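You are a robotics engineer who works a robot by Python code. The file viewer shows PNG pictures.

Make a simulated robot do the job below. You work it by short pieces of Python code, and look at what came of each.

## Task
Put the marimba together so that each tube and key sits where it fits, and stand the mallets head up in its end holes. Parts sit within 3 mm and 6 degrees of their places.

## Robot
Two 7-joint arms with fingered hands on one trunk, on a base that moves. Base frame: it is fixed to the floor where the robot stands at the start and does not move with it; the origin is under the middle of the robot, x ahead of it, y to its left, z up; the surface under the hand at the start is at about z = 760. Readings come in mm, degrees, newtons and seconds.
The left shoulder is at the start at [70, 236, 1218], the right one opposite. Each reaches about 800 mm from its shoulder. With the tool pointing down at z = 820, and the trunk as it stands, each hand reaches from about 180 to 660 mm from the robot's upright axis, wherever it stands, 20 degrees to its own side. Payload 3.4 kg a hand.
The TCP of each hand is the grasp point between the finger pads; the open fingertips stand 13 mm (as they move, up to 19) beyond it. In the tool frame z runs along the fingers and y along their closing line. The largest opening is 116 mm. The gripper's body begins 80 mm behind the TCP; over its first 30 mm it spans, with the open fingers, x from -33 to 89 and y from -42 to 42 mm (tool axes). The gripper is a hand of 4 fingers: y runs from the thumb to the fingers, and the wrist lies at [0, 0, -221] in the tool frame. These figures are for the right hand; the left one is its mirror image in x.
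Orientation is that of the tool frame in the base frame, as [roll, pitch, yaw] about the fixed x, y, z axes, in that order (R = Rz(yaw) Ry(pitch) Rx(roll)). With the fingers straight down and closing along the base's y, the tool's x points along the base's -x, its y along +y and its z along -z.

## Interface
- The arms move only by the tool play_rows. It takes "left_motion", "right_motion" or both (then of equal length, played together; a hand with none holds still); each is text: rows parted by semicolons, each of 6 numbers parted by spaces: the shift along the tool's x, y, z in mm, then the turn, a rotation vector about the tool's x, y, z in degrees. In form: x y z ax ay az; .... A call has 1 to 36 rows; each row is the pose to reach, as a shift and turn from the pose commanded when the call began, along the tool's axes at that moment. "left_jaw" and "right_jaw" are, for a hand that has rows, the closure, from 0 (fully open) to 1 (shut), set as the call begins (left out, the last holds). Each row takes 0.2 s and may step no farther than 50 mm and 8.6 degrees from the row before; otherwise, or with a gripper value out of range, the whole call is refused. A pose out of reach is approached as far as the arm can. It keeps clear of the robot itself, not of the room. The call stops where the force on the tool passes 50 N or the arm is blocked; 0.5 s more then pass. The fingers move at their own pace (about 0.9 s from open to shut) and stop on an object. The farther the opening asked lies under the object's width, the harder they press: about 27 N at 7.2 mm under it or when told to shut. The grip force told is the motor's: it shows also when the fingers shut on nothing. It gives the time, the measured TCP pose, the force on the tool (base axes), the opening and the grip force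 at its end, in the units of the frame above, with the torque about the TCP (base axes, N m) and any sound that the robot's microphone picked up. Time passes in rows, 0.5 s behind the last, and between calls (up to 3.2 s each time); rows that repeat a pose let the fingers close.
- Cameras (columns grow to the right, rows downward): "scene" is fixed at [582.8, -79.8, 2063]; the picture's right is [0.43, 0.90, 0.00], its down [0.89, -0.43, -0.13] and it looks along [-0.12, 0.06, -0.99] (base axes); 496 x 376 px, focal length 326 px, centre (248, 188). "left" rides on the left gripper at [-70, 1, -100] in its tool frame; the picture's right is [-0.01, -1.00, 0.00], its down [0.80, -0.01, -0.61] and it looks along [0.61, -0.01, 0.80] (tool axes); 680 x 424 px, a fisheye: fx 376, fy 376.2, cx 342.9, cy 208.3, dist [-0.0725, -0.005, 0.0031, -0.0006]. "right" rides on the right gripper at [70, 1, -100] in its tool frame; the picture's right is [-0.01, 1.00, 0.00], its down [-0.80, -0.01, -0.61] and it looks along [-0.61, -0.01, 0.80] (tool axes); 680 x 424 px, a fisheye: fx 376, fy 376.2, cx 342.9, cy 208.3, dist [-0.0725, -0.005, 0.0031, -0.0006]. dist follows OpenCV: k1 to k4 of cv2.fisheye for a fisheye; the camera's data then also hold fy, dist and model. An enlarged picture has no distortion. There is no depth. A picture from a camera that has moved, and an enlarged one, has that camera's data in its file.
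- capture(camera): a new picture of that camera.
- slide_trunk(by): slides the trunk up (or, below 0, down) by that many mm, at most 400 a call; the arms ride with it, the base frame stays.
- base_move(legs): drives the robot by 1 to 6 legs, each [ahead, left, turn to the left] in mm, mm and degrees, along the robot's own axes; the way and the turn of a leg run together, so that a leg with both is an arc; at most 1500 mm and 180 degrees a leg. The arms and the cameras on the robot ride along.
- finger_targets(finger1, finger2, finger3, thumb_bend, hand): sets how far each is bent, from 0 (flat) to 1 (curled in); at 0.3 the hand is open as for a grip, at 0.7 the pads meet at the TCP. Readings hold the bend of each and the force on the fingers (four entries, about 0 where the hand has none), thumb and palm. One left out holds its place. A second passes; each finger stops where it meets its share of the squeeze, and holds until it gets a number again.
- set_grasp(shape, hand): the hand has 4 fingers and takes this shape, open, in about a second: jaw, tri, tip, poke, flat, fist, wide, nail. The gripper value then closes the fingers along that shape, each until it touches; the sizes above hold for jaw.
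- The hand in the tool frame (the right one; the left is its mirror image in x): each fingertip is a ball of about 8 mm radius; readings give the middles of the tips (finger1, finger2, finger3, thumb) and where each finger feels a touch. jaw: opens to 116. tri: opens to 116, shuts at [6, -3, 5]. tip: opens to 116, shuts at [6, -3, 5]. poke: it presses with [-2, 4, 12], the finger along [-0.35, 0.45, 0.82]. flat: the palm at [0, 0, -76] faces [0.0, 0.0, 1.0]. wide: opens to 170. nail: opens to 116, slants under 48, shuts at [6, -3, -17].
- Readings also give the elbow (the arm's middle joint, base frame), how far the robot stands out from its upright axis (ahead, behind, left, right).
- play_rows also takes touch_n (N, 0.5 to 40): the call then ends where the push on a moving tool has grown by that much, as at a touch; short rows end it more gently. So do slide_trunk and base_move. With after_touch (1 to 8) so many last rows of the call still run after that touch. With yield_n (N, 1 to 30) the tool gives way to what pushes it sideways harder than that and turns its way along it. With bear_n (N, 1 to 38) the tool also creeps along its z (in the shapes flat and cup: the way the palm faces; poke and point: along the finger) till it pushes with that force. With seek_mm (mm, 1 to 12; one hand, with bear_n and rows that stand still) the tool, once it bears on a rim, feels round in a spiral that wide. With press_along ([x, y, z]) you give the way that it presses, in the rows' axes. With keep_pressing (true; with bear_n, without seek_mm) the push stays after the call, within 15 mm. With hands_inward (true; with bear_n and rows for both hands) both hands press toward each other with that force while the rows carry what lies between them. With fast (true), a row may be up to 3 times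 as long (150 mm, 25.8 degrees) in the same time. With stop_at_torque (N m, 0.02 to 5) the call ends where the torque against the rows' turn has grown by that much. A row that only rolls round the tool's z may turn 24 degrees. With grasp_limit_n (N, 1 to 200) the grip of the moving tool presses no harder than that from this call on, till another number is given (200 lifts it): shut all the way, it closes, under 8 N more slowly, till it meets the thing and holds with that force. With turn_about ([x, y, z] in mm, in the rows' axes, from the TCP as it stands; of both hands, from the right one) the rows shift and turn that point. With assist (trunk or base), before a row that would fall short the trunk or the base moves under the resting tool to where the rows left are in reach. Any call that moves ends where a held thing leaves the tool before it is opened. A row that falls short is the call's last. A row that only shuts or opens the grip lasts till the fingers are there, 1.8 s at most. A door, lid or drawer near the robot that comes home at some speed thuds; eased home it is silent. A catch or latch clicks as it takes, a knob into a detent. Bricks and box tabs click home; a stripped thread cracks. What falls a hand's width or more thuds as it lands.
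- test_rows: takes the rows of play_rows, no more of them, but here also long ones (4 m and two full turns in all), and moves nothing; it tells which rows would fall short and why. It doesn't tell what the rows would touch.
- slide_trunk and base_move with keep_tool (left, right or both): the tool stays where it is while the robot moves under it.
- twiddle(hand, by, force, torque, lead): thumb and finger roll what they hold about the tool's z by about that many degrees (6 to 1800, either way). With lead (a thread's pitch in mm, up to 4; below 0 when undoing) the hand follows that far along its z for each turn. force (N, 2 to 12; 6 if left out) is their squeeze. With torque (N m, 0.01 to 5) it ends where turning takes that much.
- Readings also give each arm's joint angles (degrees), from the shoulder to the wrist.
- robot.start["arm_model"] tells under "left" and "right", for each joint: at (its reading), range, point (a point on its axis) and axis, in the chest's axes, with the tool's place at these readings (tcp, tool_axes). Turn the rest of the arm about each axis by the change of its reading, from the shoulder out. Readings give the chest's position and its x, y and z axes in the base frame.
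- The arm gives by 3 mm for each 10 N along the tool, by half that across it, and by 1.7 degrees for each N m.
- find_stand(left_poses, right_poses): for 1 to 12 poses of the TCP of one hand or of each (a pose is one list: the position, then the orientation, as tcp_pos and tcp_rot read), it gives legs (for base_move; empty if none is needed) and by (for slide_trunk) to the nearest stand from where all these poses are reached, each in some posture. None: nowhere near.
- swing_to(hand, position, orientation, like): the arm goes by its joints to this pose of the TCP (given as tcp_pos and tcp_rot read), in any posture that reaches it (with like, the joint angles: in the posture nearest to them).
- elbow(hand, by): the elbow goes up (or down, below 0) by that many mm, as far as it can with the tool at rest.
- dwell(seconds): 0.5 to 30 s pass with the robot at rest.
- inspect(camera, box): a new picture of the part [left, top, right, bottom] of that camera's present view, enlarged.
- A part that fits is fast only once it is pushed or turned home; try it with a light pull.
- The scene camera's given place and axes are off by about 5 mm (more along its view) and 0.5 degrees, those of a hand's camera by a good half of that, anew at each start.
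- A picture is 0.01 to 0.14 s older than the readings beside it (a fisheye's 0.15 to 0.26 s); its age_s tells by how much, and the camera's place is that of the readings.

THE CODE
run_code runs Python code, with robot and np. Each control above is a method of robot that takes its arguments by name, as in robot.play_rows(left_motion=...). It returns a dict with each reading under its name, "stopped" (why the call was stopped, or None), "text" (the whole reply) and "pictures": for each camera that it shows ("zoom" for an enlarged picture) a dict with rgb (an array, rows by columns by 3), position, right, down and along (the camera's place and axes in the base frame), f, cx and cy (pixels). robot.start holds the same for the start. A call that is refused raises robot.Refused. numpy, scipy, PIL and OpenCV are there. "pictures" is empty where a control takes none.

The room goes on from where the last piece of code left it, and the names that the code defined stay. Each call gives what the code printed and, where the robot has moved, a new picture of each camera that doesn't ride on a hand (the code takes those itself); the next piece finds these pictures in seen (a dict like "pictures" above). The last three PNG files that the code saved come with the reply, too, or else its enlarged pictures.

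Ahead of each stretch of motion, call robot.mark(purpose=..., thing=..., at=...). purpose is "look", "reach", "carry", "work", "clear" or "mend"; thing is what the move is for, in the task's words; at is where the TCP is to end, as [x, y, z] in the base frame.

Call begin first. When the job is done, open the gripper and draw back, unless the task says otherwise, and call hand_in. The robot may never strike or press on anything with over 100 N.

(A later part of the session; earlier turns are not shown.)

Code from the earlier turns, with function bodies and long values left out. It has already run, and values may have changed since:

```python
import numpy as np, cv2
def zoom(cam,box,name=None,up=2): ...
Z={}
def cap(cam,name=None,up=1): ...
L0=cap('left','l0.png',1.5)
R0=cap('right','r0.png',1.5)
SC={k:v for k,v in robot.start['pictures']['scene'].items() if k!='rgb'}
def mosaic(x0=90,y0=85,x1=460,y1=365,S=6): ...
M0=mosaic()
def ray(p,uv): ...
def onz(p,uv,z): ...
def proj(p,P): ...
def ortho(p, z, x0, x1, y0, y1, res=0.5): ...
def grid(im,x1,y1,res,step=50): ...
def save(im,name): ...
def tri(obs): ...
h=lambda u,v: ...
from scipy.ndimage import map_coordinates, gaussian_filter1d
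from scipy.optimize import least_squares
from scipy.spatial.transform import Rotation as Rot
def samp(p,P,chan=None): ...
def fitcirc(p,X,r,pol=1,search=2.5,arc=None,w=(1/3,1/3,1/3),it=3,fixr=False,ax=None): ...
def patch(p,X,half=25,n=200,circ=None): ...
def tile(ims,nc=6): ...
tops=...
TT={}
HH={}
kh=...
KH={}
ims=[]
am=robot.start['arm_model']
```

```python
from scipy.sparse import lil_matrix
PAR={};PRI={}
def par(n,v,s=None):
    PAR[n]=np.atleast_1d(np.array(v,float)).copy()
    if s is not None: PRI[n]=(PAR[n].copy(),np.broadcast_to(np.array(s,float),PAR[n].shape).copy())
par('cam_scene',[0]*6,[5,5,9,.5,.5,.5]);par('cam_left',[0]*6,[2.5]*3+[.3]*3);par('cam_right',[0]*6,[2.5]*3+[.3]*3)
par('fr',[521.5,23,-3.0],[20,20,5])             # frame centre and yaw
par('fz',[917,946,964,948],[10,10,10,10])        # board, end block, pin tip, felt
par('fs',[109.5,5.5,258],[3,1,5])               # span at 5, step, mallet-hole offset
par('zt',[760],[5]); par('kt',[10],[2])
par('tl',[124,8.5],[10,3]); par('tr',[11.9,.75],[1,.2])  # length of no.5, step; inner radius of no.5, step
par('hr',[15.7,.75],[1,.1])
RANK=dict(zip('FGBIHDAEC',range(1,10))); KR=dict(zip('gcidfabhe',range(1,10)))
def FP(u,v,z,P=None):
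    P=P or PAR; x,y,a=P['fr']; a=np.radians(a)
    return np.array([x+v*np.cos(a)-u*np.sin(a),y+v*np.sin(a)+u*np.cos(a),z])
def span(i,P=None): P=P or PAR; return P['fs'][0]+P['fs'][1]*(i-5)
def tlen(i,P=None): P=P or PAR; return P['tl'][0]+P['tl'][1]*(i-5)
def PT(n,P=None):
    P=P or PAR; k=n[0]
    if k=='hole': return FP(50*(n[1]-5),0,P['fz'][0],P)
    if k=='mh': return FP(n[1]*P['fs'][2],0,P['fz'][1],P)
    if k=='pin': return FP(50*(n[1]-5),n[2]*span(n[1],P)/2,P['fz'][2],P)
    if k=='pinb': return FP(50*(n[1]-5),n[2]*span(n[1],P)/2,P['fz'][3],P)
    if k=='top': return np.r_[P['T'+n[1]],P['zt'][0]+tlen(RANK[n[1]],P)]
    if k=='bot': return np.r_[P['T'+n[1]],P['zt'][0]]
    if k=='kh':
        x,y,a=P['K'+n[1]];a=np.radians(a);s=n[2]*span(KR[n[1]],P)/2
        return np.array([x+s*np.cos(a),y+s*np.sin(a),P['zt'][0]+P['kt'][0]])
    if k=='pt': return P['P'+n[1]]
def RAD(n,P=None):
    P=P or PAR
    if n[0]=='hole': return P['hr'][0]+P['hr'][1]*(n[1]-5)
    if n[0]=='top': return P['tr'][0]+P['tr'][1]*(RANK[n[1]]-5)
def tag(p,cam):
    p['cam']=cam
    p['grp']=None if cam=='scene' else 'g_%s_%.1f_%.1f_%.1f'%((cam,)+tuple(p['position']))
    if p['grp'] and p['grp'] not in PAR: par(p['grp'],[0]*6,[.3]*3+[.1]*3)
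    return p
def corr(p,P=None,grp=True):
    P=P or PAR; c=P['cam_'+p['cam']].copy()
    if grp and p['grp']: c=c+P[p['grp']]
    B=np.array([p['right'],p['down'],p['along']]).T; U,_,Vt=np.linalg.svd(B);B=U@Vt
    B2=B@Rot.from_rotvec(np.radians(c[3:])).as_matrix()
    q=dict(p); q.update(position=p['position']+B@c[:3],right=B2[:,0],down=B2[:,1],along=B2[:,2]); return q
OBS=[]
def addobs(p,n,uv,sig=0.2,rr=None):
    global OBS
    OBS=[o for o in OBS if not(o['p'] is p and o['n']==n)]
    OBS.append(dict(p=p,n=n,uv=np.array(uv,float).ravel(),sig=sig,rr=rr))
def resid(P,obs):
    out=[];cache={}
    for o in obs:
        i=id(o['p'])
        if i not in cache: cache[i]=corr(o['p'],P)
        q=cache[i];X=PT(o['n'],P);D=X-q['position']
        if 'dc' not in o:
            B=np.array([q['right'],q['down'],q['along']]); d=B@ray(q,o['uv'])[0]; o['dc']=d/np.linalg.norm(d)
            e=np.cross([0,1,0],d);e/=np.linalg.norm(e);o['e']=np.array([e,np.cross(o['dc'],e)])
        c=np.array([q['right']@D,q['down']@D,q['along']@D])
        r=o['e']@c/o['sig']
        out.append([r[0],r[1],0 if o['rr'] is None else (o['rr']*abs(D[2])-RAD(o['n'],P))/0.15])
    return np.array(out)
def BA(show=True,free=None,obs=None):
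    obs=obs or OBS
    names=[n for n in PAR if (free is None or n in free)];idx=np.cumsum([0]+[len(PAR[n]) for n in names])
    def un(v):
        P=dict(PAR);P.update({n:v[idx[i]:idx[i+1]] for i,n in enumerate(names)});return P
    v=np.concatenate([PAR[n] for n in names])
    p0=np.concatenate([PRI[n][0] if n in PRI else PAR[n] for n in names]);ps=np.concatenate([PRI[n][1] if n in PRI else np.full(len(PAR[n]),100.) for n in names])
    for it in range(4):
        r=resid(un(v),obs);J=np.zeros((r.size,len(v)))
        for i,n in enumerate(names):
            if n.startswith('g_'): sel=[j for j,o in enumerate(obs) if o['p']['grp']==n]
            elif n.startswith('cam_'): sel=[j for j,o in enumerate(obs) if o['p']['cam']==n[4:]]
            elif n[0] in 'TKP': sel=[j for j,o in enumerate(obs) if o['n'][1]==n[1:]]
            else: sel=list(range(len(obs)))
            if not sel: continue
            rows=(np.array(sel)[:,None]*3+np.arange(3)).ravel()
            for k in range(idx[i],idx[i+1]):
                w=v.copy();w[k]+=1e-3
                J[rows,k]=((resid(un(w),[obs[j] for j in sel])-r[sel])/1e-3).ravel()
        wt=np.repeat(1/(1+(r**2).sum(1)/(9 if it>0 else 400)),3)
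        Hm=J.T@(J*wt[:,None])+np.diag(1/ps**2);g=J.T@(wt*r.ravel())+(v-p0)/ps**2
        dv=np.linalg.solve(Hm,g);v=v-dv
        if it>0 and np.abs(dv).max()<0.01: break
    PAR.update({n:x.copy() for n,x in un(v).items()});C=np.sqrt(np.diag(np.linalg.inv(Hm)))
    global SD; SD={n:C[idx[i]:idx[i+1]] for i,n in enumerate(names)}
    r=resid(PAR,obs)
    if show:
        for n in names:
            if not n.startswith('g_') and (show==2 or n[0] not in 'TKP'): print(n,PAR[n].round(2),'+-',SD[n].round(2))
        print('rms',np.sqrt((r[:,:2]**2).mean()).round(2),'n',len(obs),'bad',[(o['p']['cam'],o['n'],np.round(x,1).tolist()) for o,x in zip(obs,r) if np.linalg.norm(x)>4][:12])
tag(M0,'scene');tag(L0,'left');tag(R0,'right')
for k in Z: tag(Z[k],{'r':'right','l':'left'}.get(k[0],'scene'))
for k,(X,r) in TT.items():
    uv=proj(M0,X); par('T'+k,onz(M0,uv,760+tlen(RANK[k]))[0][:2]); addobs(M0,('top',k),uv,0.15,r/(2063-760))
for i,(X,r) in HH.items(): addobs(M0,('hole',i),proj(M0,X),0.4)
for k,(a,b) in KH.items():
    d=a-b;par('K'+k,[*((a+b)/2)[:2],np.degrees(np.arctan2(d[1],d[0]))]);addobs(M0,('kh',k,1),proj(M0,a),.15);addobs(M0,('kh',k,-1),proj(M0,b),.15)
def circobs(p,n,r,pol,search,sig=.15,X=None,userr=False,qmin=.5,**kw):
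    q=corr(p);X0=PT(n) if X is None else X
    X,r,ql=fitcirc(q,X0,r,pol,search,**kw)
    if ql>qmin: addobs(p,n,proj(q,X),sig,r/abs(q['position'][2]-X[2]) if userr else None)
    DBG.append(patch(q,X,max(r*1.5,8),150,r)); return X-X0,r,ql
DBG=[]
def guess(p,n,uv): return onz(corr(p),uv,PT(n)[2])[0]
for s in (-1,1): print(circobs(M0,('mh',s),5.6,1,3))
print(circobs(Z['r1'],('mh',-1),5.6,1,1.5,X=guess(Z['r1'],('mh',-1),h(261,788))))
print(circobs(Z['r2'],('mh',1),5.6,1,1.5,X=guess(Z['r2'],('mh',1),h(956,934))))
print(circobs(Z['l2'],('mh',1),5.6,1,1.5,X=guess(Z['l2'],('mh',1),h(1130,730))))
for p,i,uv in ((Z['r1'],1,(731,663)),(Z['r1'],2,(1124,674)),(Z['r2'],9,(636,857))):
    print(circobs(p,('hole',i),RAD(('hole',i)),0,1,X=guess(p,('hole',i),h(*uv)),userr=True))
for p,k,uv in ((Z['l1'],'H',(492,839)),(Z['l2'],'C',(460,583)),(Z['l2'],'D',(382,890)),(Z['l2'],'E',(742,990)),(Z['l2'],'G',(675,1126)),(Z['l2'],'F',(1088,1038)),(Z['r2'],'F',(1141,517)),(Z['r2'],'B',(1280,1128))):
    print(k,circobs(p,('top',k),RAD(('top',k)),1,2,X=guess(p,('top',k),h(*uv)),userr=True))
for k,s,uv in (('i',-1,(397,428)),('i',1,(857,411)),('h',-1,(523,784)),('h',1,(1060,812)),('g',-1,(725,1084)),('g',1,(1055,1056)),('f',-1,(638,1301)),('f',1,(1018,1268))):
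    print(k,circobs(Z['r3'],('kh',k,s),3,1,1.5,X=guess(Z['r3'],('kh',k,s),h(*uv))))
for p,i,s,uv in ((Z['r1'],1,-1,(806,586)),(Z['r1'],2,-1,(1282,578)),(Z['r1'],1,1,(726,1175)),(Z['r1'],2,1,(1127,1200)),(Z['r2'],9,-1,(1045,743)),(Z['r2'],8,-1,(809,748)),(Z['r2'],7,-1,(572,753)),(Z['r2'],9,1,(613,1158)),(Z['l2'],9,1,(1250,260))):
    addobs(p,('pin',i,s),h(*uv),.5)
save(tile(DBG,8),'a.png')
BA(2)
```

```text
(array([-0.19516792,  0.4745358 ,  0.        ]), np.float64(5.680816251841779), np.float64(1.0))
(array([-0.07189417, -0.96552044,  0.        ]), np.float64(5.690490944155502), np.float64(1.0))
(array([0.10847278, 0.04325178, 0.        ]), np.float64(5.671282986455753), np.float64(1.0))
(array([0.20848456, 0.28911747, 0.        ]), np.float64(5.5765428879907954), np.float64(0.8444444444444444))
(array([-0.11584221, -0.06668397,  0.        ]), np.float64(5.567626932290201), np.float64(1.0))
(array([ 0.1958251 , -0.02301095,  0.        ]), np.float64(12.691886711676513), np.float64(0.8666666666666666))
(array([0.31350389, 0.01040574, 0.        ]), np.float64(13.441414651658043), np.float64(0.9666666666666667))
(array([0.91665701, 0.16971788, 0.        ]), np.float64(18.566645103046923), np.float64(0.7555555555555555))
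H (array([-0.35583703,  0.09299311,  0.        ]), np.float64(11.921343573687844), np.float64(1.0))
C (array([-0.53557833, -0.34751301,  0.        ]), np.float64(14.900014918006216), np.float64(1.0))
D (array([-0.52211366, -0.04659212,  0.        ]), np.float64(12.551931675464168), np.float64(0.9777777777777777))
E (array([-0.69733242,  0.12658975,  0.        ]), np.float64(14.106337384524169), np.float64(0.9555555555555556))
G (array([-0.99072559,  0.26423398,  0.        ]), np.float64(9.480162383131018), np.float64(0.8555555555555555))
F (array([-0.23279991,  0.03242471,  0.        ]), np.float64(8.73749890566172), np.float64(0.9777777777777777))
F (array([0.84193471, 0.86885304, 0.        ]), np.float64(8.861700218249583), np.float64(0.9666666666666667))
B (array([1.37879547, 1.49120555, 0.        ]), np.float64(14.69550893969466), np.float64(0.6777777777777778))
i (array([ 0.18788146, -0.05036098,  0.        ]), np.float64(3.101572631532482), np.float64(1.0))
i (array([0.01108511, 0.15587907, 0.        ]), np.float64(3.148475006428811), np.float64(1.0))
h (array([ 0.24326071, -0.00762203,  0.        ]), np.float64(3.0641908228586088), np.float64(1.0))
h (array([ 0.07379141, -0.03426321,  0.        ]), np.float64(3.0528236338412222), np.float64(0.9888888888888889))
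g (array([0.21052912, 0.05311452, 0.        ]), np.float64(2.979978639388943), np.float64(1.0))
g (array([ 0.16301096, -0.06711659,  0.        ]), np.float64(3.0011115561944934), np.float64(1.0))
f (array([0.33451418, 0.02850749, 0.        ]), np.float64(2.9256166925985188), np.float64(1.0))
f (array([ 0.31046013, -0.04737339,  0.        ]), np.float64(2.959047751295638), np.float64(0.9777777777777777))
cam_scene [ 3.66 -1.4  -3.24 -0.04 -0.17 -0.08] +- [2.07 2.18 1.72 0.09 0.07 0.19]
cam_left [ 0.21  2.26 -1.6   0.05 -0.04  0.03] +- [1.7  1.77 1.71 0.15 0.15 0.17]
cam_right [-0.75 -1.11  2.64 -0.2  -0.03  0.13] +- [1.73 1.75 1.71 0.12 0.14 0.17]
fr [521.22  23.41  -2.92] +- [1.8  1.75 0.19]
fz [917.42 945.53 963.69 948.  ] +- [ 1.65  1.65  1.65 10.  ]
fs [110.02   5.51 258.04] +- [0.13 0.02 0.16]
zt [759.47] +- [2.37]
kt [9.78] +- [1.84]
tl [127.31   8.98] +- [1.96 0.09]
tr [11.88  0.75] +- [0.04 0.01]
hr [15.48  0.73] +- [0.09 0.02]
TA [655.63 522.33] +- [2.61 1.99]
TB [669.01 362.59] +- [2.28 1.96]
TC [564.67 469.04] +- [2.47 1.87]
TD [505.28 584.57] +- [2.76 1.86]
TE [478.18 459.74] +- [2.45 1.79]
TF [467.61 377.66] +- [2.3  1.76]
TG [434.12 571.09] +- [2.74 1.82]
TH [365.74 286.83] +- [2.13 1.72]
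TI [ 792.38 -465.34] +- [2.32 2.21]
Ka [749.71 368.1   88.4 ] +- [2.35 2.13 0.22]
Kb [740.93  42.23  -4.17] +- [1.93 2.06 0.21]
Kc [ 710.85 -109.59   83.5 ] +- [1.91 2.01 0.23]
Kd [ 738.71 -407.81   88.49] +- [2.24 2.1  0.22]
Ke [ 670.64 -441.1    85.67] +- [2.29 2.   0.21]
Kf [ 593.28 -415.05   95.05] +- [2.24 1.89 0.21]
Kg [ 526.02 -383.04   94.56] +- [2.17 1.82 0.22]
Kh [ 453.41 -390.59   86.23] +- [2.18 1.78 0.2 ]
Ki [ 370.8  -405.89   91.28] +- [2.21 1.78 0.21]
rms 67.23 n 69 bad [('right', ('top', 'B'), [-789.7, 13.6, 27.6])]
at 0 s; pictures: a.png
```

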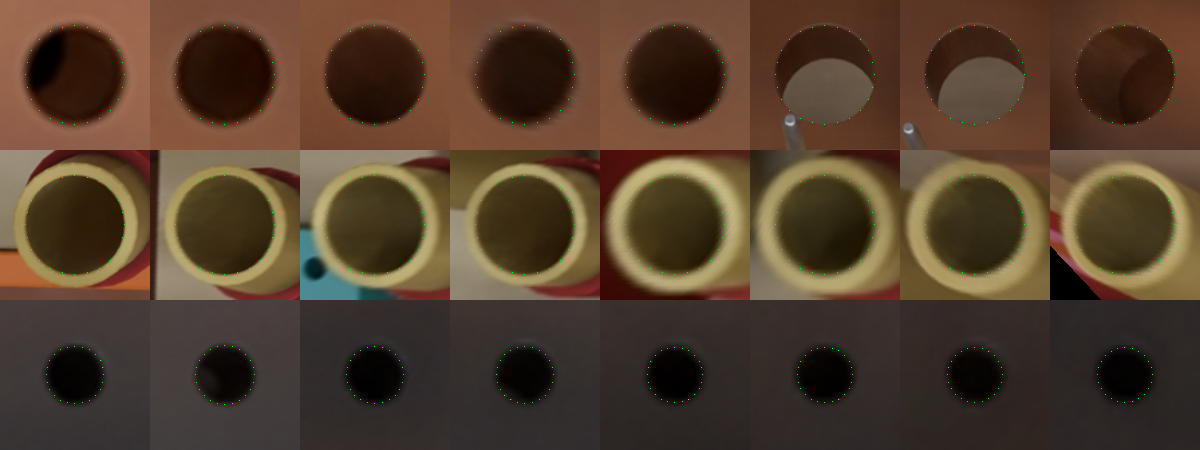

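```python
OBS=[o for o in OBS if not(o['p'] is Z['r2'] and o['n']==('top','B'))]
DBG=[]
for p,ks in ((M0,'ABCDEGI'),(Z['l1'],'H'),(Z['l2'],'ACG')):
    for k in ks:
        q=corr(p);X=PT(('bot',k));d=q['position']-X;a=np.degrees(np.arctan2(d[1],d[0]))
        print(p['cam'],k,circobs(p,('bot',k),RAD(('top',k))+2.9,-1,2,sig=.4,arc=(a-85,a+85),fixr=True,qmin=.3))
BA()
q=corr(Z['l1']);T=PT(('top','H'))
print('outer',fitcirc(q,T,14.9,-1,1))
def sideview(p,X,half=30,up=10,down=40,res=0.1):
    d=X-p['position'];d[2]=0;d/=np.linalg.norm(d);e=np.cross(d,[0,0,1])
    u=np.arange(-half,half,res);z=np.arange(up,-down,-res)
    return np.nan_to_num(samp(p,X+u[None,:,None]*e+z[:,None,None]*np.array([0,0,1.]))).astype(np.uint8)
def draw(p,circs,up=2,col=(0,255,0)):
    im=cv2.resize(p['rgb'],None,fx=up,fy=up,interpolation=cv2.INTER_CUBIC)
    a=np.radians(np.arange(0,360,6))
    for X,r in circs:
        for u,v in proj(p,np.array(X)+r*np.c_[np.cos(a),np.sin(a),0*a])*up-0.5:
            if np.isfinite(u) and abs(u)<1e4 and abs(v)<1e4: cv2.circle(im,(int(round(u)),int(round(v))),1,col,-1)
    return im
def tubec(k,c0=14,c1=22,dr=3.5):
    T=PT(('top',k));r=RAD(('top',k))+2.9;z=np.array([0,0,1.])
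    return [(T,r),(T-c0*z,r+dr),(T-c1*z,r+dr),(PT(('bot',k)),r)]
save(draw(q,tubec('H'))[450:1050,300:950],'b.png')
save(draw(corr(Z['r2']),tubec('H')+tubec('F'))[:620,650:],'c.png')
save(tile(DBG,6),'a.png')
```

```text
scene A (array([0.51195698, 3.69562344, 0.        ]), np.float64(16.28766161002993), np.float64(0.43333333333333335))
scene B (array([0.82281656, 1.88607559, 0.        ]), np.float64(13.267690177334204), np.float64(0.45))
scene C (array([-0.14643844,  2.61853512,  0.        ]), np.float64(17.797647326377795), np.float64(0.36666666666666664))
scene D (array([0.15743846, 2.40229126, 0.        ]), np.float64(15.532668751855999), np.float64(0.33333333333333337))
scene E (array([0.46396404, 2.0446717 , 0.        ]), np.float64(17.042654468203864), np.float64(0.4833333333333334))
scene G (array([0.00880046, 2.26072743, 0.        ]), np.float64(12.51269731916027), np.float64(0.41666666666666663))
scene I (array([ 1.72177946, -2.27354185,  0.        ]), np.float64(14.022683035508136), np.float64(0.4))
left H (array([-0.24358169,  0.62131964,  0.        ]), np.float64(14.777675893682067), np.float64(0.7333333333333333))
left A (array([0.96639153, 2.2785649 , 0.        ]), np.float64(16.28766161002993), np.float64(0.5333333333333333))
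left C (array([0.9471051 , 2.90576663, 0.        ]), np.float64(17.797647326377795), np.float64(0.48333333333333334))
left G (array([-1.24264112,  3.91980604,  0.        ]), np.float64(12.51269731916027), np.float64(0.4))
cam_scene [ 4.94  0.33 -3.06  0.04 -0.24 -0.07] +- [1.98 1.94 1.71 0.06 0.06 0.19]
cam_left [ 0.31  2.14 -0.84  0.07 -0.05  0.03] +- [1.7  1.73 1.7  0.11 0.15 0.17]
cam_right [-0.75 -1.32  2.67 -0.19 -0.05  0.12] +- [1.72 1.73 1.68 0.12 0.14 0.17]
fr [521.14  23.28  -2.91] +- [1.73 1.74 0.19]
fz [916.99 945.07 963.29 948.  ] +- [ 1.63  1.63  1.63 10.  ]
fs [109.98   5.5  258.07] +- [0.12 0.02 0.16]
zt [763.34] +- [1.7]
kt [6.08] +- [0.81]
tl [122.83   8.96] +- [0.36 0.06]
tr [11.88  0.76] +- [0.04 0.01]
hr [15.49  0.73] +- [0.09 0.02]
rms 0.63 n 79 bad []
outer (array([365.66974479, 286.6730549 , 886.17330446]), np.float64(14.919031548194782), np.float64(0.7777777777777778))
at 0 s; pictures: b.png, c.png, a.png
```

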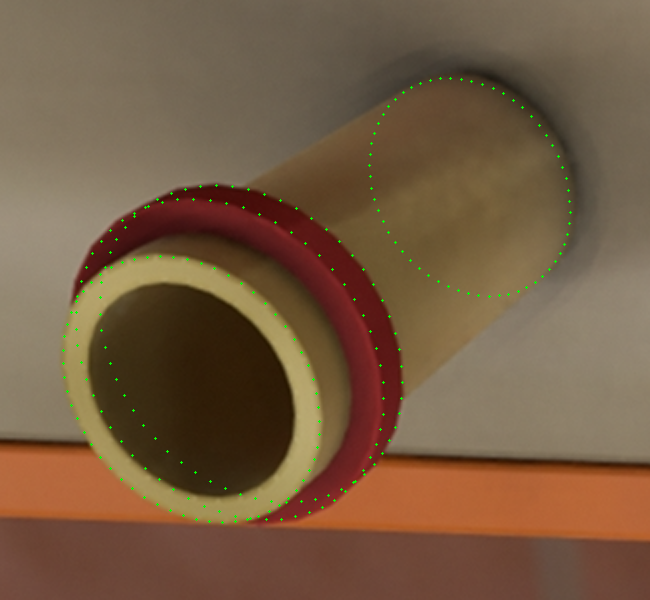

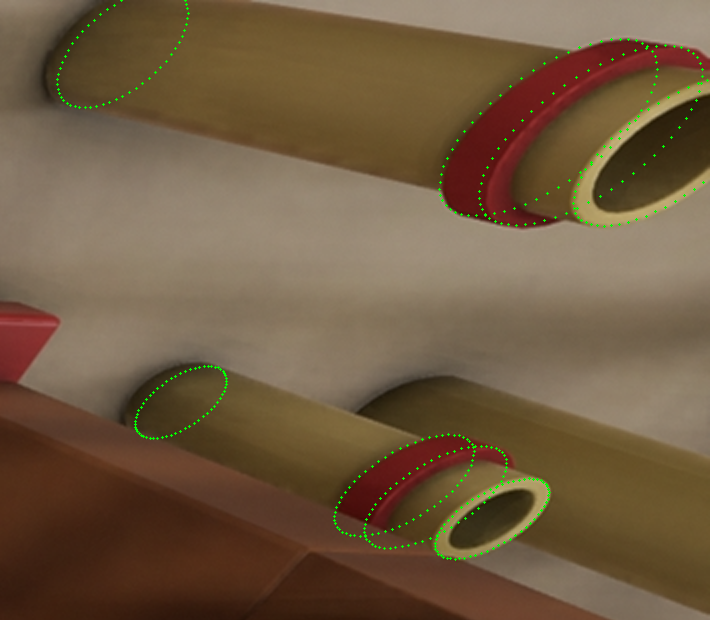

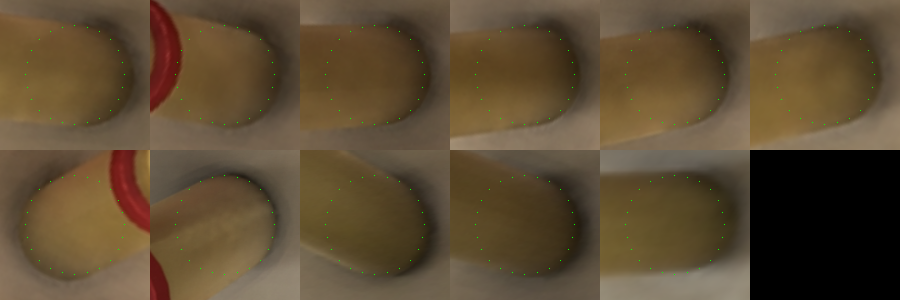

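```python
OBS=[o for o in OBS if o['n'][0]!='bot']
par('kt',[10],[0.5]);par('zt',[760],[3]);BA()
AM=robot.start['arm_model']
def rv(v): return cv2.Rodrigues(np.array(v,float))[0]
def FK(s,q,full=False):
    m=AM[s];R=np.eye(3);t=np.zeros(3);pts=[];axs=[]
    for i in range(7):
        a=np.array(m['axis'][i]);a=a/np.linalg.norm(a);p=np.array(m['point'][i])
        pts.append(R@p+t);axs.append(R@a)
        Ri=rv(a*np.radians(q[i]-m['at'][i]));t=t+R@(p-Ri@p);R=R@Ri
    P=R@np.array(m['tcp'])+t;Q=R@np.array(m['tool_axes']).T
    return (P,Q,np.array(pts),np.array(axs)) if full else (P,Q)
def IK(s,P,R,q0,stand,it=60,cen=0.05):
    x,y,hd,zc=stand;Rc=rv([0,0,np.radians(hd)]);P=Rc.T@(np.array(P)-[x,y,zc]);R=Rc.T@R
    rg=np.array(AM[s]['range']);q=np.array(q0,float);mid=rg.mean(1);hw=(rg[:,1]-rg[:,0])/2
    for k in range(it):
        p,Q,pts,axs=FK(s,q,True)
        e=np.r_[P-p,200*cv2.Rodrigues(R@Q.T)[0].ravel()]
        J=np.vstack([np.cross(axs,p-pts).T,200*axs.T])*np.pi/180
        Ji=J.T@np.linalg.inv(J@J.T+0.02*np.eye(6))
        g=-((q-mid)/hw)**7*60*cen*(k<it-8)
        dq=Ji@e+(np.eye(7)-Ji@J)@g
        dq*=min(1,15/max(np.abs(dq).max(),1e-9));q=np.clip(q+dq,rg[:,0],rg[:,1])
    p,Q,pts,axs=FK(s,q,True)
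    return q,np.linalg.norm(e),np.minimum(q-rg[:,0],rg[:,1]-q).min(),Rc@pts[3]+[x,y,zc]
def Rdown(yaw): return Rot.from_euler('xyz',[180,0,yaw],degrees=True).as_matrix()
def chk(s,lst,stand,q=None):
    q=AM[s]['at'] if q is None else q
    for n,P,R in lst:
        if np.isscalar(R): R=Rdown(R)
        q,e,m,el=IK(s,P,R,q,stand)
        print('%-8s'%n,np.round(P).astype(int),'err %.1f marg %.0f'%(e,m),q.round().astype(int),'elbow',el.round().astype(int))
    return q
def tubeseq(k,yaw=180,yaw2=177):
    i=RANK[k];T=PT(('top',k));Hh=PT(('hole',i));L=tlen(i);g=8
    return [(k+' pick',T-[0,0,g],yaw),(k+' up',np.r_[T[:2],975+L-g],yaw),(k+' over',np.r_[Hh[:2],975+L-g],yaw2),(k+' in',Hh+[0,0,22-g],yaw2)]
q=chk('left',tubeseq('H'),(0,0,0,1218))
for zc in (1218,1140):
  print(zc)
  for k in 'CADBF': q=chk('left',tubeseq(k),(200,-70,0,zc),q)
  chk('right',[('p',[600,-420,1080],270)]+tubeseq('I',270,270),(200,-70,0,zc))
```

```text
cam_scene [ 3.65 -1.41 -3.36 -0.04 -0.17 -0.08] +- [2.07 2.18 1.6  0.09 0.07 0.19]
cam_left [ 0.21  2.32 -1.69  0.05 -0.04  0.03] +- [1.7  1.74 1.64 0.15 0.15 0.17]
cam_right [-0.75 -1.04  2.55 -0.2  -0.03  0.13] +- [1.73 1.71 1.64 0.12 0.14 0.17]
fr [521.22  23.41  -2.92] +- [1.8  1.75 0.19]
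fz [917.55 945.66 963.82 948.  ] +- [ 1.51  1.51  1.51 10.  ]
fs [110.01   5.51 258.04] +- [0.13 0.02 0.16]
zt [759.43] +- [1.62]
kt [9.98] +- [0.49]
tl [127.47   8.98] +- [0.92 0.09]
tr [11.88  0.75] +- [0.04 0.01]
hr [15.48  0.73] +- [0.09 0.02]
rms 0.37 n 68 bad []
H pick   [366 287 879] err 0.0 marg 21 [  72   75  -94  123 -106   75  -40] elbow [ 159  494 1186]
H up     [ 366  287 1094] err 0.0 marg 12 [100  76 -82 125 -77 103 -40] elbow [ 157  495 1239]
H over   [ 521   23 1094] err 0.0 marg 21 [105  11 -94  68 -76  94 -36] elbow [ 333  261 1286]
H in     [521  23 932] err 0.0 marg 34 [  89   11 -101   70  -87   79  -35] elbow [ 341  263 1209]
1218
C pick   [565 469 915] err 0.0 marg 39 [  88   95 -103   95  -91   76  -90] elbow [ 271  441 1212]
C up     [ 565  469 1130] err 0.0 marg 1 [101  91 -77  91 -90 114 -90] elbow [ 287  440 1229]
C over   [ 531  223 1130] err 0.0 marg 6 [109  80 -82 129 -70 109 -41] elbow [ 336  431 1246]
C in     [531 223 932] err 0.0 marg 10 [  83   85  -97  134 -100   81  -42] elbow [ 320  436 1208]
A pick   [656 522 897] err 0.0 marg 40 [  78   71  -94   56  -85   75 -106] elbow [ 380  416 1193]
A up     [ 656  522 1112] err 0.0 marg 10 [ 109   70  -93   55  -93  105 -106] elbow [ 382  414 1255]
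A over   [ 526  123 1112] err 0.0 marg 12 [117  63 -93 132 -67  97 -23] elbow [ 401  397 1285]
A in     [526 123 932] err 0.0 marg 8 [  91   64 -106  136 -100   80  -20] elbow [ 413  400 1213]
D pick   [505 585 888] err 0.0 marg 41 [  84   98 -106   75  -83   70 -114] elbow [ 256  441 1211]
D up     [ 505  585 1103] err 0.0 marg 6 [  87   99  -67   75  -95  109 -114] elbow [ 254  441 1230]
D over   [ 524   73 1103] err 0.0 marg 13 [104  52 -82 131 -70  99 -12] elbow [ 451  364 1270]
D in     [524  73 932] err 0.0 marg 10 [  86   53 -100  134 -101   82  -11] elbow [ 455  367 1200]
B pick   [669 363 861] err 0.0 marg 45 [ 78  69 -99  84 -92  70 -74] elbow [ 387  412 1188]
B up     [ 669  363 1077] err 0.0 marg 15 [103  72 -92  88 -86 100 -74] elbow [ 375  418 1242]
B over   [ 516  -76 1077] err 0.0 marg 28 [110  19 -92 116 -71  86   3] elbow [ 519  228 1310]
B in     [516 -76 932] err 0.0 marg 28 [  96   16 -107  116  -92   74    7] elbow [ 537  216 1238]
F pick   [468 378 843] err 0.0 marg 22 [  84  108 -116  122 -107   63  -72] elbow [ 207  434 1211]
F up     [ 468  378 1059] err 0.0 marg 14 [ 83 117 -72 130 -80  97 -76] elbow [ 169  422 1239]
F over   [ 511 -176 1059] err 0.0 marg 21 [101  -2 -88  97 -79  91   7] elbow [ 534  127 1271]
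F in     [ 511 -176  932] err 0.0 marg 19 [  90   -4 -101   97  -91   79    8] elbow [ 538  121 1213]
p        [ 600 -420 1080] err 0.0 marg 30 [-16 114  20 114 -68  83  31] elbow [ 326 -552 1327]
I pick   [ 792 -465  870] err 137.6 marg 0 [-66 147  20  48 -30  57  -6] elbow [ 493 -446 1290]
I up     [ 792 -465 1085] err 0.2 marg 0 [-62 147  40  44 -50  86  -1] elbow [ 489 -439 1312]
I over   [ 519  -27 1085] err 124.3 marg 0 [-65 147  85 113 -67  82  96] elbow [ 490 -431 1320]
I in     [519 -27 932] err 178.9 marg 0 [-66 147  67 118 -84  64 103] elbow [ 494 -433 1308]
1140
C pick   [565 469 915] err 0.0 marg 25 [100  97 -99  97 -91  90 -90] elbow [ 261  441 1134]
C up     [ 565  469 1130] err 43.9 marg 0 [ 145   82 -112   81  -88  115  -92] elbow [ 312  434 1186]
C over   [ 531  223 1130] err 0.0 marg 2 [ 141   73 -104  119  -59  113  -42] elbow [ 339  420 1220]
C in     [531 223 932] err 0.0 marg 8 [ 110   86 -108  136  -87   91  -43] elbow [ 314  437 1148]
A pick   [656 522 897] err 0.0 marg 31 [  97   74 -104   61  -85   84 -104] elbow [ 369  422 1145]
A up     [ 656  522 1112] err 0.0 marg 4 [ 124   60 -106   41  -90  111 -112] elbow [ 404  390 1223]
A over   [ 526  123 1112] err 0.0 marg 13 [135  58 -99 123 -54 102 -26] elbow [ 390  384 1255]
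A in     [526 123 932] err 0.0 marg 6 [ 110   64 -108  138  -84   84  -21] elbow [ 404  401 1181]
D pick   [505 585 888] err 0.0 marg 28 [ 101  102 -104   79  -92   87 -113] elbow [ 238  439 1127]
D up     [ 505  585 1103] err 52.2 marg 0 [ 118   89  -79   66 -108  115 -119] elbow [ 295  439 1161]
D over   [ 524   73 1103] err 0.0 marg 15 [126  49 -90 122 -55 100 -17] elbow [ 429  355 1258]
D in     [524  73 932] err 0.0 marg 9 [ 107   53 -104  135  -83   83  -12] elbow [ 449  367 1189]
B pick   [669 363 861] err 0.0 marg 36 [  94   73 -105   89  -89   79  -74] elbow [ 375  419 1140]
B up     [ 669  363 1077] err 0.0 marg 7 [ 120   67 -102   82  -81  108  -75] elbow [ 383  408 1202]
B over   [ 516  -76 1077] err 0.0 marg 28 [126  19 -93 109 -55  87  -4] elbow [ 485  227 1297]
B in     [516 -76 932] err 0.0 marg 26 [ 112   16 -106  118  -74   73    3] elbow [ 520  217 1236]
F pick   [468 378 843] err 0.0 marg 15 [  99  117 -112  129 -102   82  -76] elbow [ 170  422 1113]
F up     [ 468  378 1059] err 0.0 marg 6 [ 80 113 -54 124 -71 109 -74] elbow [ 187  427 1172]
F over   [ 511 -176 1059] err 0.0 marg 20 [111  -2 -83  92 -68  95   4] elbow [ 519  126 1244]
F in     [ 511 -176  932] err 0.0 marg 20 [103  -3 -97  98 -78  81   7] elbow [ 533  125 1197]
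p        [ 600 -420 1080] err 0.0 marg 23 [-11 119  26 108 -59  92  28] elbow [ 321 -540 1275]
I pick   [ 792 -465  870] err 55.1 marg 0 [-66 147  26  49 -38  66  -3] elbow [ 493 -444 1213]
I up     [ 792 -465 1085] err 33.8 marg 0 [-63 147  55  30 -60 100  -4] elbow [ 491 -435 1235]
I over   [ 519  -27 1085] err 123.3 marg 0 [-53 147  87 106 -54  86  90] elbow [ 465 -431 1286]
I in     [519 -27 932] err 142.5 marg 0 [-66 147  77 116 -75  73  99] elbow [ 493 -431 1234]
at 0 s; pictures: none, as the robot has not moved
```

```python
LAST=dict(robot.start)
def meas(s,r=None):
    r=r or LAST
    return np.array(r[s+'_tcp_pos'],float),Rot.from_euler('xyz',r[s+'_tcp_rot'],degrees=True).as_matrix()
CMD={s:(meas(s)[0],Rdown(180)) for s in ('left','right')}
def rep(r,s,extra=()):
    print('t',r['t'],'stopped:',r['stopped'])
    for k in ('tcp_pos','tcp_rot','force','moment','grip_width','gripper_force','joint angles')+tuple(extra): print(' ',k,np.round(r[s+'_'+k],2).tolist(),end=';')
    print()
    known=('t:','left_','right_','trunk travel','robot x','stands out','chest')
    for l in r['text'].split('\n'):
        if not l.startswith(known): print('  >',l)
def rowsof(s,poses,base=None):
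    P0,R0=base or CMD[s]
    return '; '.join(' '.join('%.2f'%x for x in np.r_[R0.T@(P-P0),Rot.from_matrix(R0.T@R).as_rotvec(degrees=True)]) for P,R in poses)
def curve(pts,blend):
    pts=[np.array(p,float) for p in pts];out=[pts[0]]
    bl=np.broadcast_to(blend,(max(len(pts)-2,1),))
    for i in range(1,len(pts)-1):
        a,b,c=pts[i-1],pts[i],pts[i+1];la=np.linalg.norm(b-a);lc=np.linalg.norm(c-b)
        ra=min(bl[i-1],la*(1 if i==1 else .5));rc=min(bl[i-1],lc*(1 if i==len(pts)-2 else .5))
        p=b+(a-b)/max(la,1e-9)*ra;q=b+(c-b)/max(lc,1e-9)*rc
        for t in np.linspace(0,1,25): out.append((1-t)**2*p+2*t*(1-t)*b+t*t*q)
    out.append(pts[-1]);out=np.array(out);d=np.r_[0,np.cumsum(np.linalg.norm(np.diff(out,axis=0),axis=1))]
    return out,d
def plan(s,wps,R=None,v=40,acc=12,blend=50,rot=(0,1),base=None,wmax=7.5):
    P0,R0=base or CMD[s];R=R0 if R is None else R
    c,d=curve([P0]+list(wps),blend);L=d[-1];w=Rot.from_matrix(R0.T@R).as_rotvec();ang=np.degrees(np.linalg.norm(w))
    for n in range(1,200):
        st=np.minimum(np.minimum(np.arange(1,n+1)-.4,np.arange(n,0,-1)-.4)*acc,v)
        if st.sum()<L and n<199: continue
        f=np.cumsum(st)/st.sum();g=np.clip((f-rot[0])/(rot[1]-rot[0]),0,1)
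        if rot!=(0,1): g=0.5*g+0.5*g*g*(3-2*g)
        if np.abs(np.diff(np.r_[0,g])).max()*ang<=wmax: break
    return [(np.array([np.interp(x*L,d,c[:,k]) for k in range(3)]),R0@rv(w*y)) for x,y in zip(f,g)]
def test(s,poses):
    r=robot.test_rows(**{s+'_motion':rowsof(s,poses[:36])});print('test:',r['text'][:400]);return r
def play(s,poses,jaw=None,show=True,extra=(),**kw):
    global LAST
    while poses:
        now,poses=poses[:36],poses[36:]
        a={s+'_motion':rowsof(s,now)}
        if jaw is not None: a[s+'_jaw']=jaw
        r=robot.play_rows(**a,**kw);LAST=r
        if r['stopped'] or any(k in kw for k in('bear_n','yield_n')): CMD[s]=(meas(s)[0],now[-1][1] if np.degrees(Rot.from_matrix(now[-1][1].T@meas(s)[1]).magnitude())<1 else meas(s)[1]);break
        CMD[s]=now[-1]
    if show: rep(r,s,extra)
    return r
def W(w): return float(np.clip(1-w/116,0,1))
def mark(purpose,thing,at): robot.mark(purpose=purpose,thing=thing,at=[float(round(x,1)) for x in at])
T=PT(('top','H'))
ps=plan('left',[T+[0,0,150],T+[0,0,45]],blend=90)
print(len(ps));test('left',ps)
mark('reach','tube 5',T-[0,0,1])
r=play('left',ps,jaw=W(48),extra=('fingertips','bend'))
def look(cam,X,half,name=None,up=2):
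    p=tag(robot.capture(camera=cam)['pictures'][cam],cam) if cam!='scene' else tag(dict(SC),'scene')
    q=corr(p);X=np.array(X,float);uv=proj(q,X)[0];Wd,Hd=(496,376) if cam=='scene' else (680,424)
    hp=half/np.linalg.norm(X-q['position'])*p['f']
    u0,u1,v0,v1=uv[0]-hp,uv[0]+hp,uv[1]-hp,uv[1]+hp
    if v0<0 and cam!='scene':
        v1=max(2*uv[1],10);v0=0;hh=hp+max(0,5-uv[1]);u0,u1=uv[0]-hh,uv[0]+hh
    box=[int(max(u0,0)),int(max(v0,0)),int(min(u1,Wd)),int(min(v1,Hd))]
    return tag(zoom(cam,box,name,up),cam)
cap('left','a.png',1.5)
pH=look('left',T-[0,0,20],70,'b.png')
```

```text
11
test: every row is in reach
left fingertips at the last pose, as now bent (base frame): [[383.0, 354.0, 928.0], [345.0, 354.0, 928.0], [345.0, 222.0, 928.0], [383.0, 222.0, 928.0]]
t 3.5 stopped: None
  tcp_pos [363.6, 289.1, 933.9];  tcp_rot [180.0, -0.1, -179.9];  force [0.9, 0.3, -0.4];  moment [-0.01, -0.01, -0.01];  grip_width 47.7;  gripper_force 0.1;  joint angles [83.7, 79.1, -96.3, 128.4, -98.8, 81.0, -39.8];  fingertips [[-19.2, 31.9, 4.4], [18.9, 32.2, 4.9], [18.6, -31.1, 4.6], [-19.1, -31.8, 4.8]];  bend [0.53, 0.53, 0.53, 0.54];
  > left joints allow a turn about the tool's z of: [130.0, -210.0]
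at 3 s; pictures: scene, a.png, b.png
```

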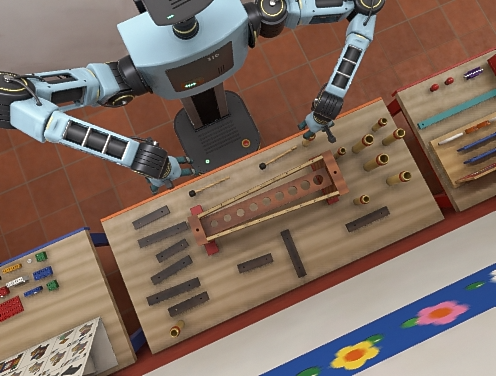

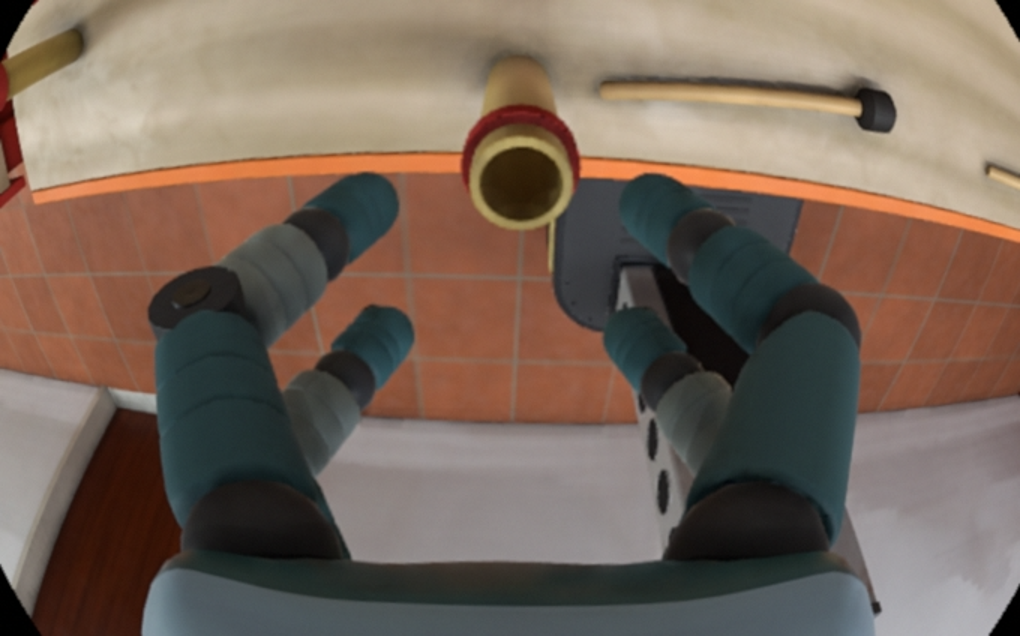

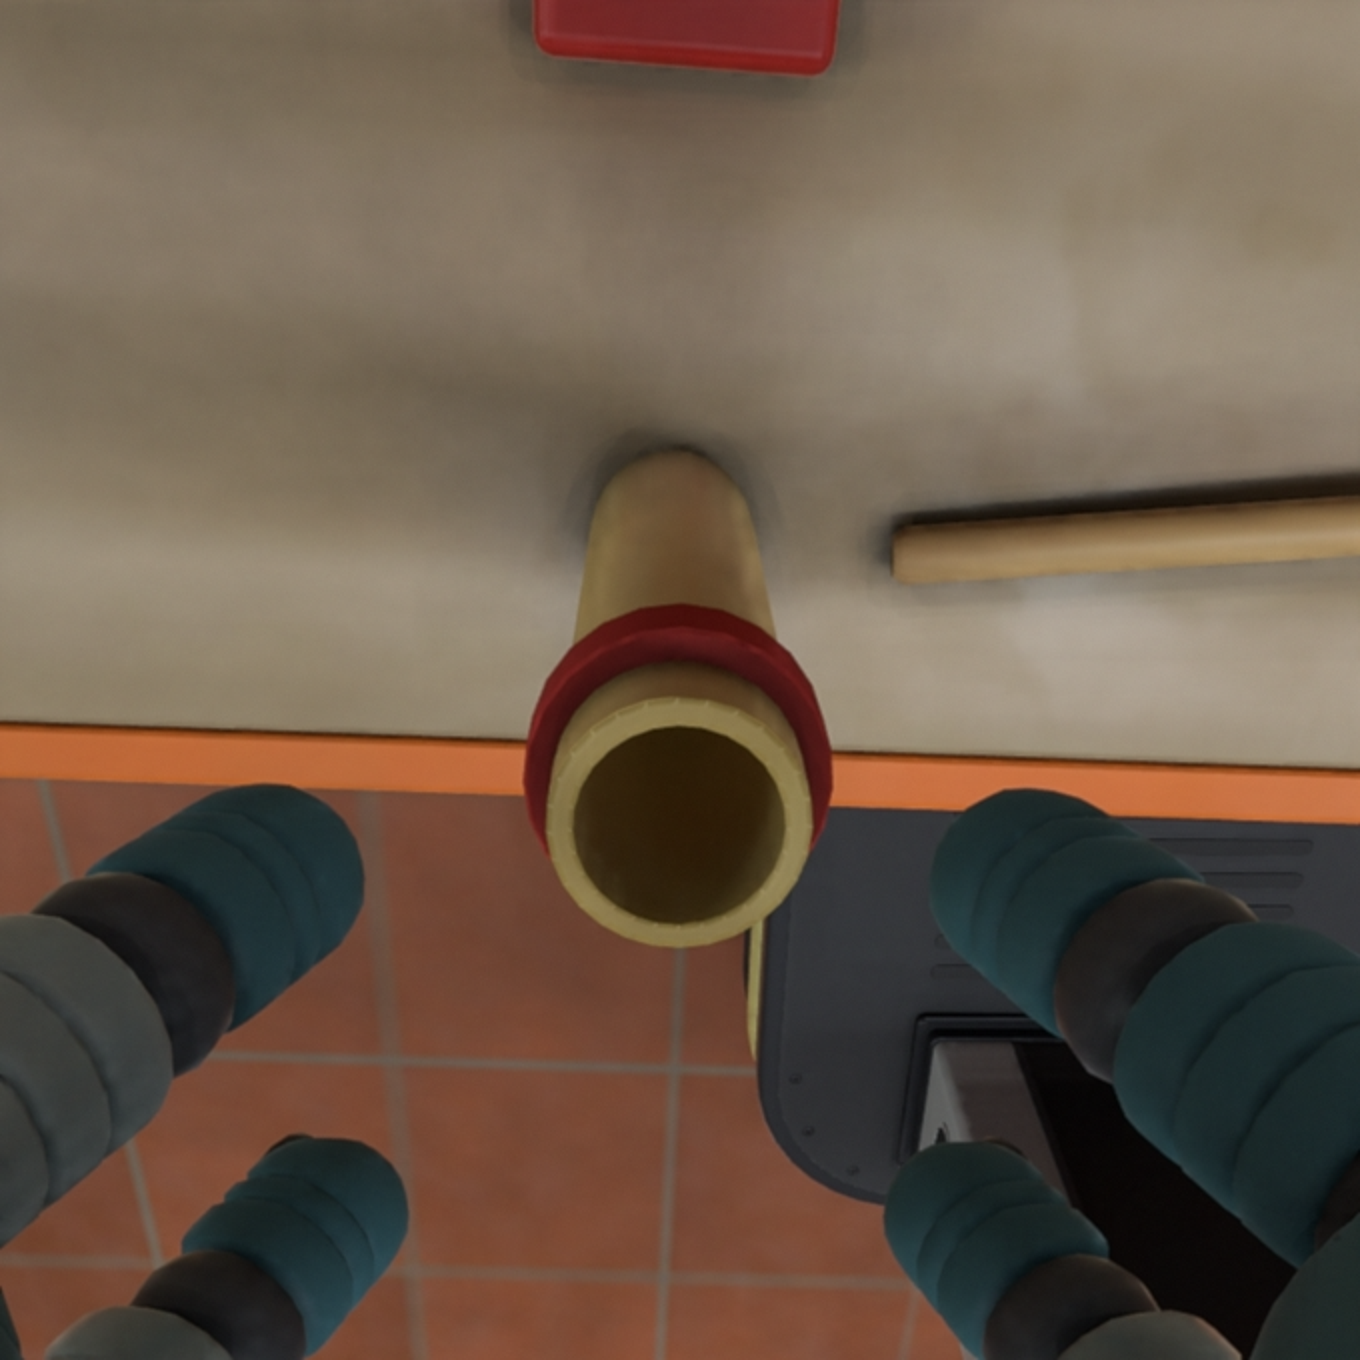

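```python
print(r['chest position'],r['robot x, y, heading'],r['chest axes'])
DBG=[]
print(circobs(pH,('top','H'),11.9,1,2,X=guess(pH,('top','H'),h(679,824)),userr=True,sig=.1))
BA()
print(PT(('top','H')))
def sph(q,X,r):
    d=X-q['position'];d/=np.linalg.norm(d);e1=np.cross(d,q['down']);e1/=np.linalg.norm(e1);e2=np.cross(d,e1);return e1,e2
def drawtips(p,s,r=None,up=2):
    r=r or LAST;q=corr(p);P,R=meas(s,r);im=cv2.resize(p['rgb'],None,fx=up,fy=up,interpolation=cv2.INTER_CUBIC)
    for t in r[s+'_fingertips']:
        X=P+R@np.array(t);e1,e2=sph(q,X,8);a=np.radians(np.arange(0,360,8))
        for u,v in proj(q,X+8*(np.outer(np.cos(a),e1)+np.outer(np.sin(a),e2)))*up-.5: cv2.circle(im,(int(round(u)),int(round(v))),1,(0,255,0),-1)
    return im
save(drawtips(pH,'left')[700:,:],'a.png')
```

```text
[1.2, 1.5, 1219.6] [-2.4, -2.6, -0.2] [[1.0, 0.0, -0.0018], [0.0, 1.0, -0.0004], [0.0018, 0.0004, 1.0]]
(array([-0.70339678, -0.0210349 ,  0.        ]), np.float64(11.89422884597769), np.float64(1.0))
cam_scene [ 3.44 -1.48 -3.35 -0.06 -0.16 -0.02] +- [2.03 2.17 1.6  0.08 0.07 0.16]
cam_left [ 0.26  2.37 -1.79  0.07 -0.07  0.09] +- [1.69 1.73 1.63 0.14 0.14 0.15]
cam_right [-0.66 -1.08  2.61 -0.21 -0.06  0.17] +- [1.71 1.71 1.63 0.12 0.13 0.15]
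fr [521.55  23.24  -2.98] +- [1.73 1.73 0.16]
fz [917.52 945.62 963.78 948.  ] +- [ 1.5   1.5   1.51 10.  ]
fs [110.02   5.51 258.05] +- [0.12 0.02 0.16]
zt [759.39] +- [1.61]
kt [9.97] +- [0.49]
tl [127.53   9.  ] +- [0.91 0.08]
tr [11.88  0.75] +- [0.04 0.01]
hr [15.47  0.73] +- [0.09 0.02]
rms 0.36 n 69 bad []
[366.39864377 286.7733075  886.91616687]
at 3 s; pictures: a.png
```

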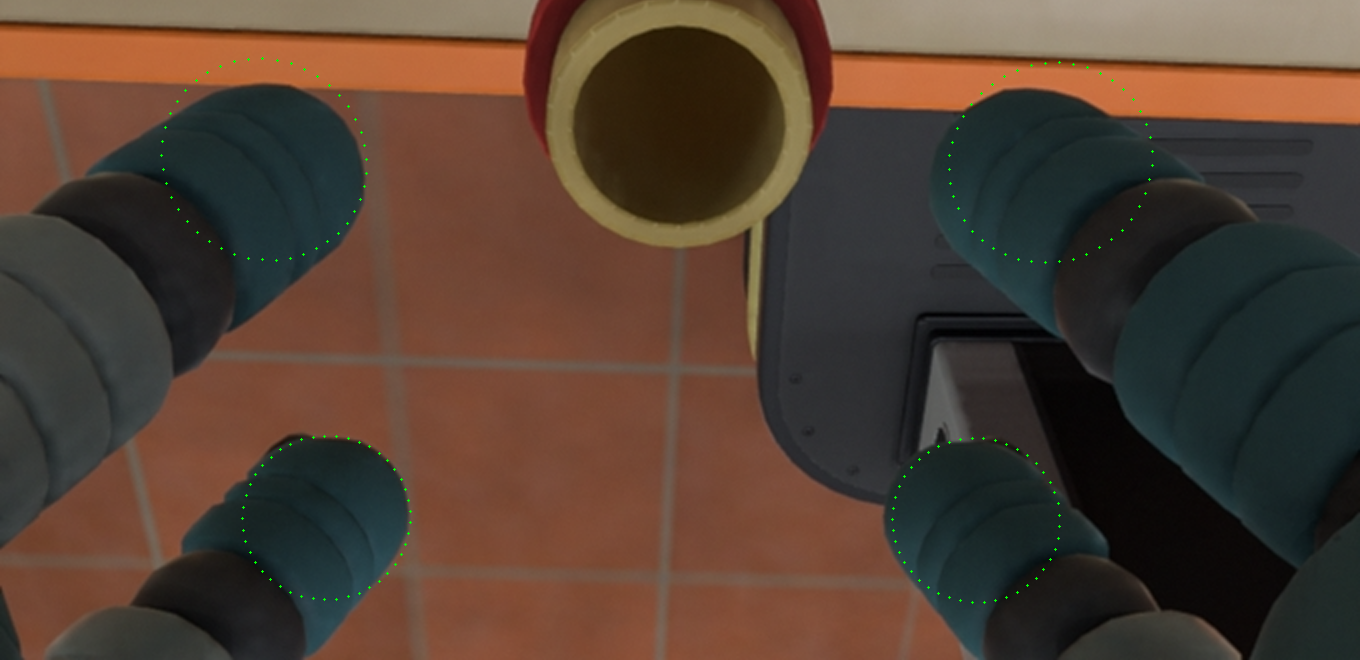

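```python
def sync(s,R=None):
    P,Rm=meas(s);CMD[s]=(P,CMD[s][1] if R is None else R)
sync('left')
T=PT(('top','H'));G=T+[0,0.5,-0.5]
ps=plan('left',[G+[0,0,25],G],v=18,acc=7,blend=20)
mark('reach','tube 5',G)
r=play('left',ps)
r=play('left',[CMD['left']],jaw=1.0,grasp_limit_n=12,extra=('fingertips','bend','finger forces'))
pH2=look('left',T-[0,0,20],60)
save(drawtips(pH2,'left'),'a.png')
```

```text
t 4.9 stopped: None
  tcp_pos [367.7, 286.1, 887.5];  tcp_rot [180.0, -0.1, -179.9];  force [-1.0, -0.2, -0.9];  moment [-0.02, 0.02, -0.06];  grip_width 47.7;  gripper_force 0.0;  joint angles [78.2, 76.0, -99.2, 124.6, -104.5, 74.8, -39.1];
  > left joints allow a turn about the tool's z of: [130.0, -210.0]
t 6.6 stopped: None
  tcp_pos [367.8, 287.0, 889.1];  tcp_rot [180.0, 0.0, 180.0];  force [0.6, 0.2, 6.0];  moment [0.01, -0.07, -0.04];  grip_width 0.7;  gripper_force 3.7;  joint angles [78.3, 76.1, -99.1, 124.8, -104.4, 74.9, -39.1];  fingertips [[-19.3, 10.1, 4.8], [18.7, 11.2, 6.3], [19.6, -15.0, 3.6], [-19.0, -9.8, 5.8]];  bend [0.69, 0.67, 0.65, 0.7];  finger forces [2.5, 5.3, 0.0, 0.0, 6.1, 0.1];
  > left joints allow a turn about the tool's z of: [130.0, -210.0]
at 7 s; pictures: scene, a.png
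```

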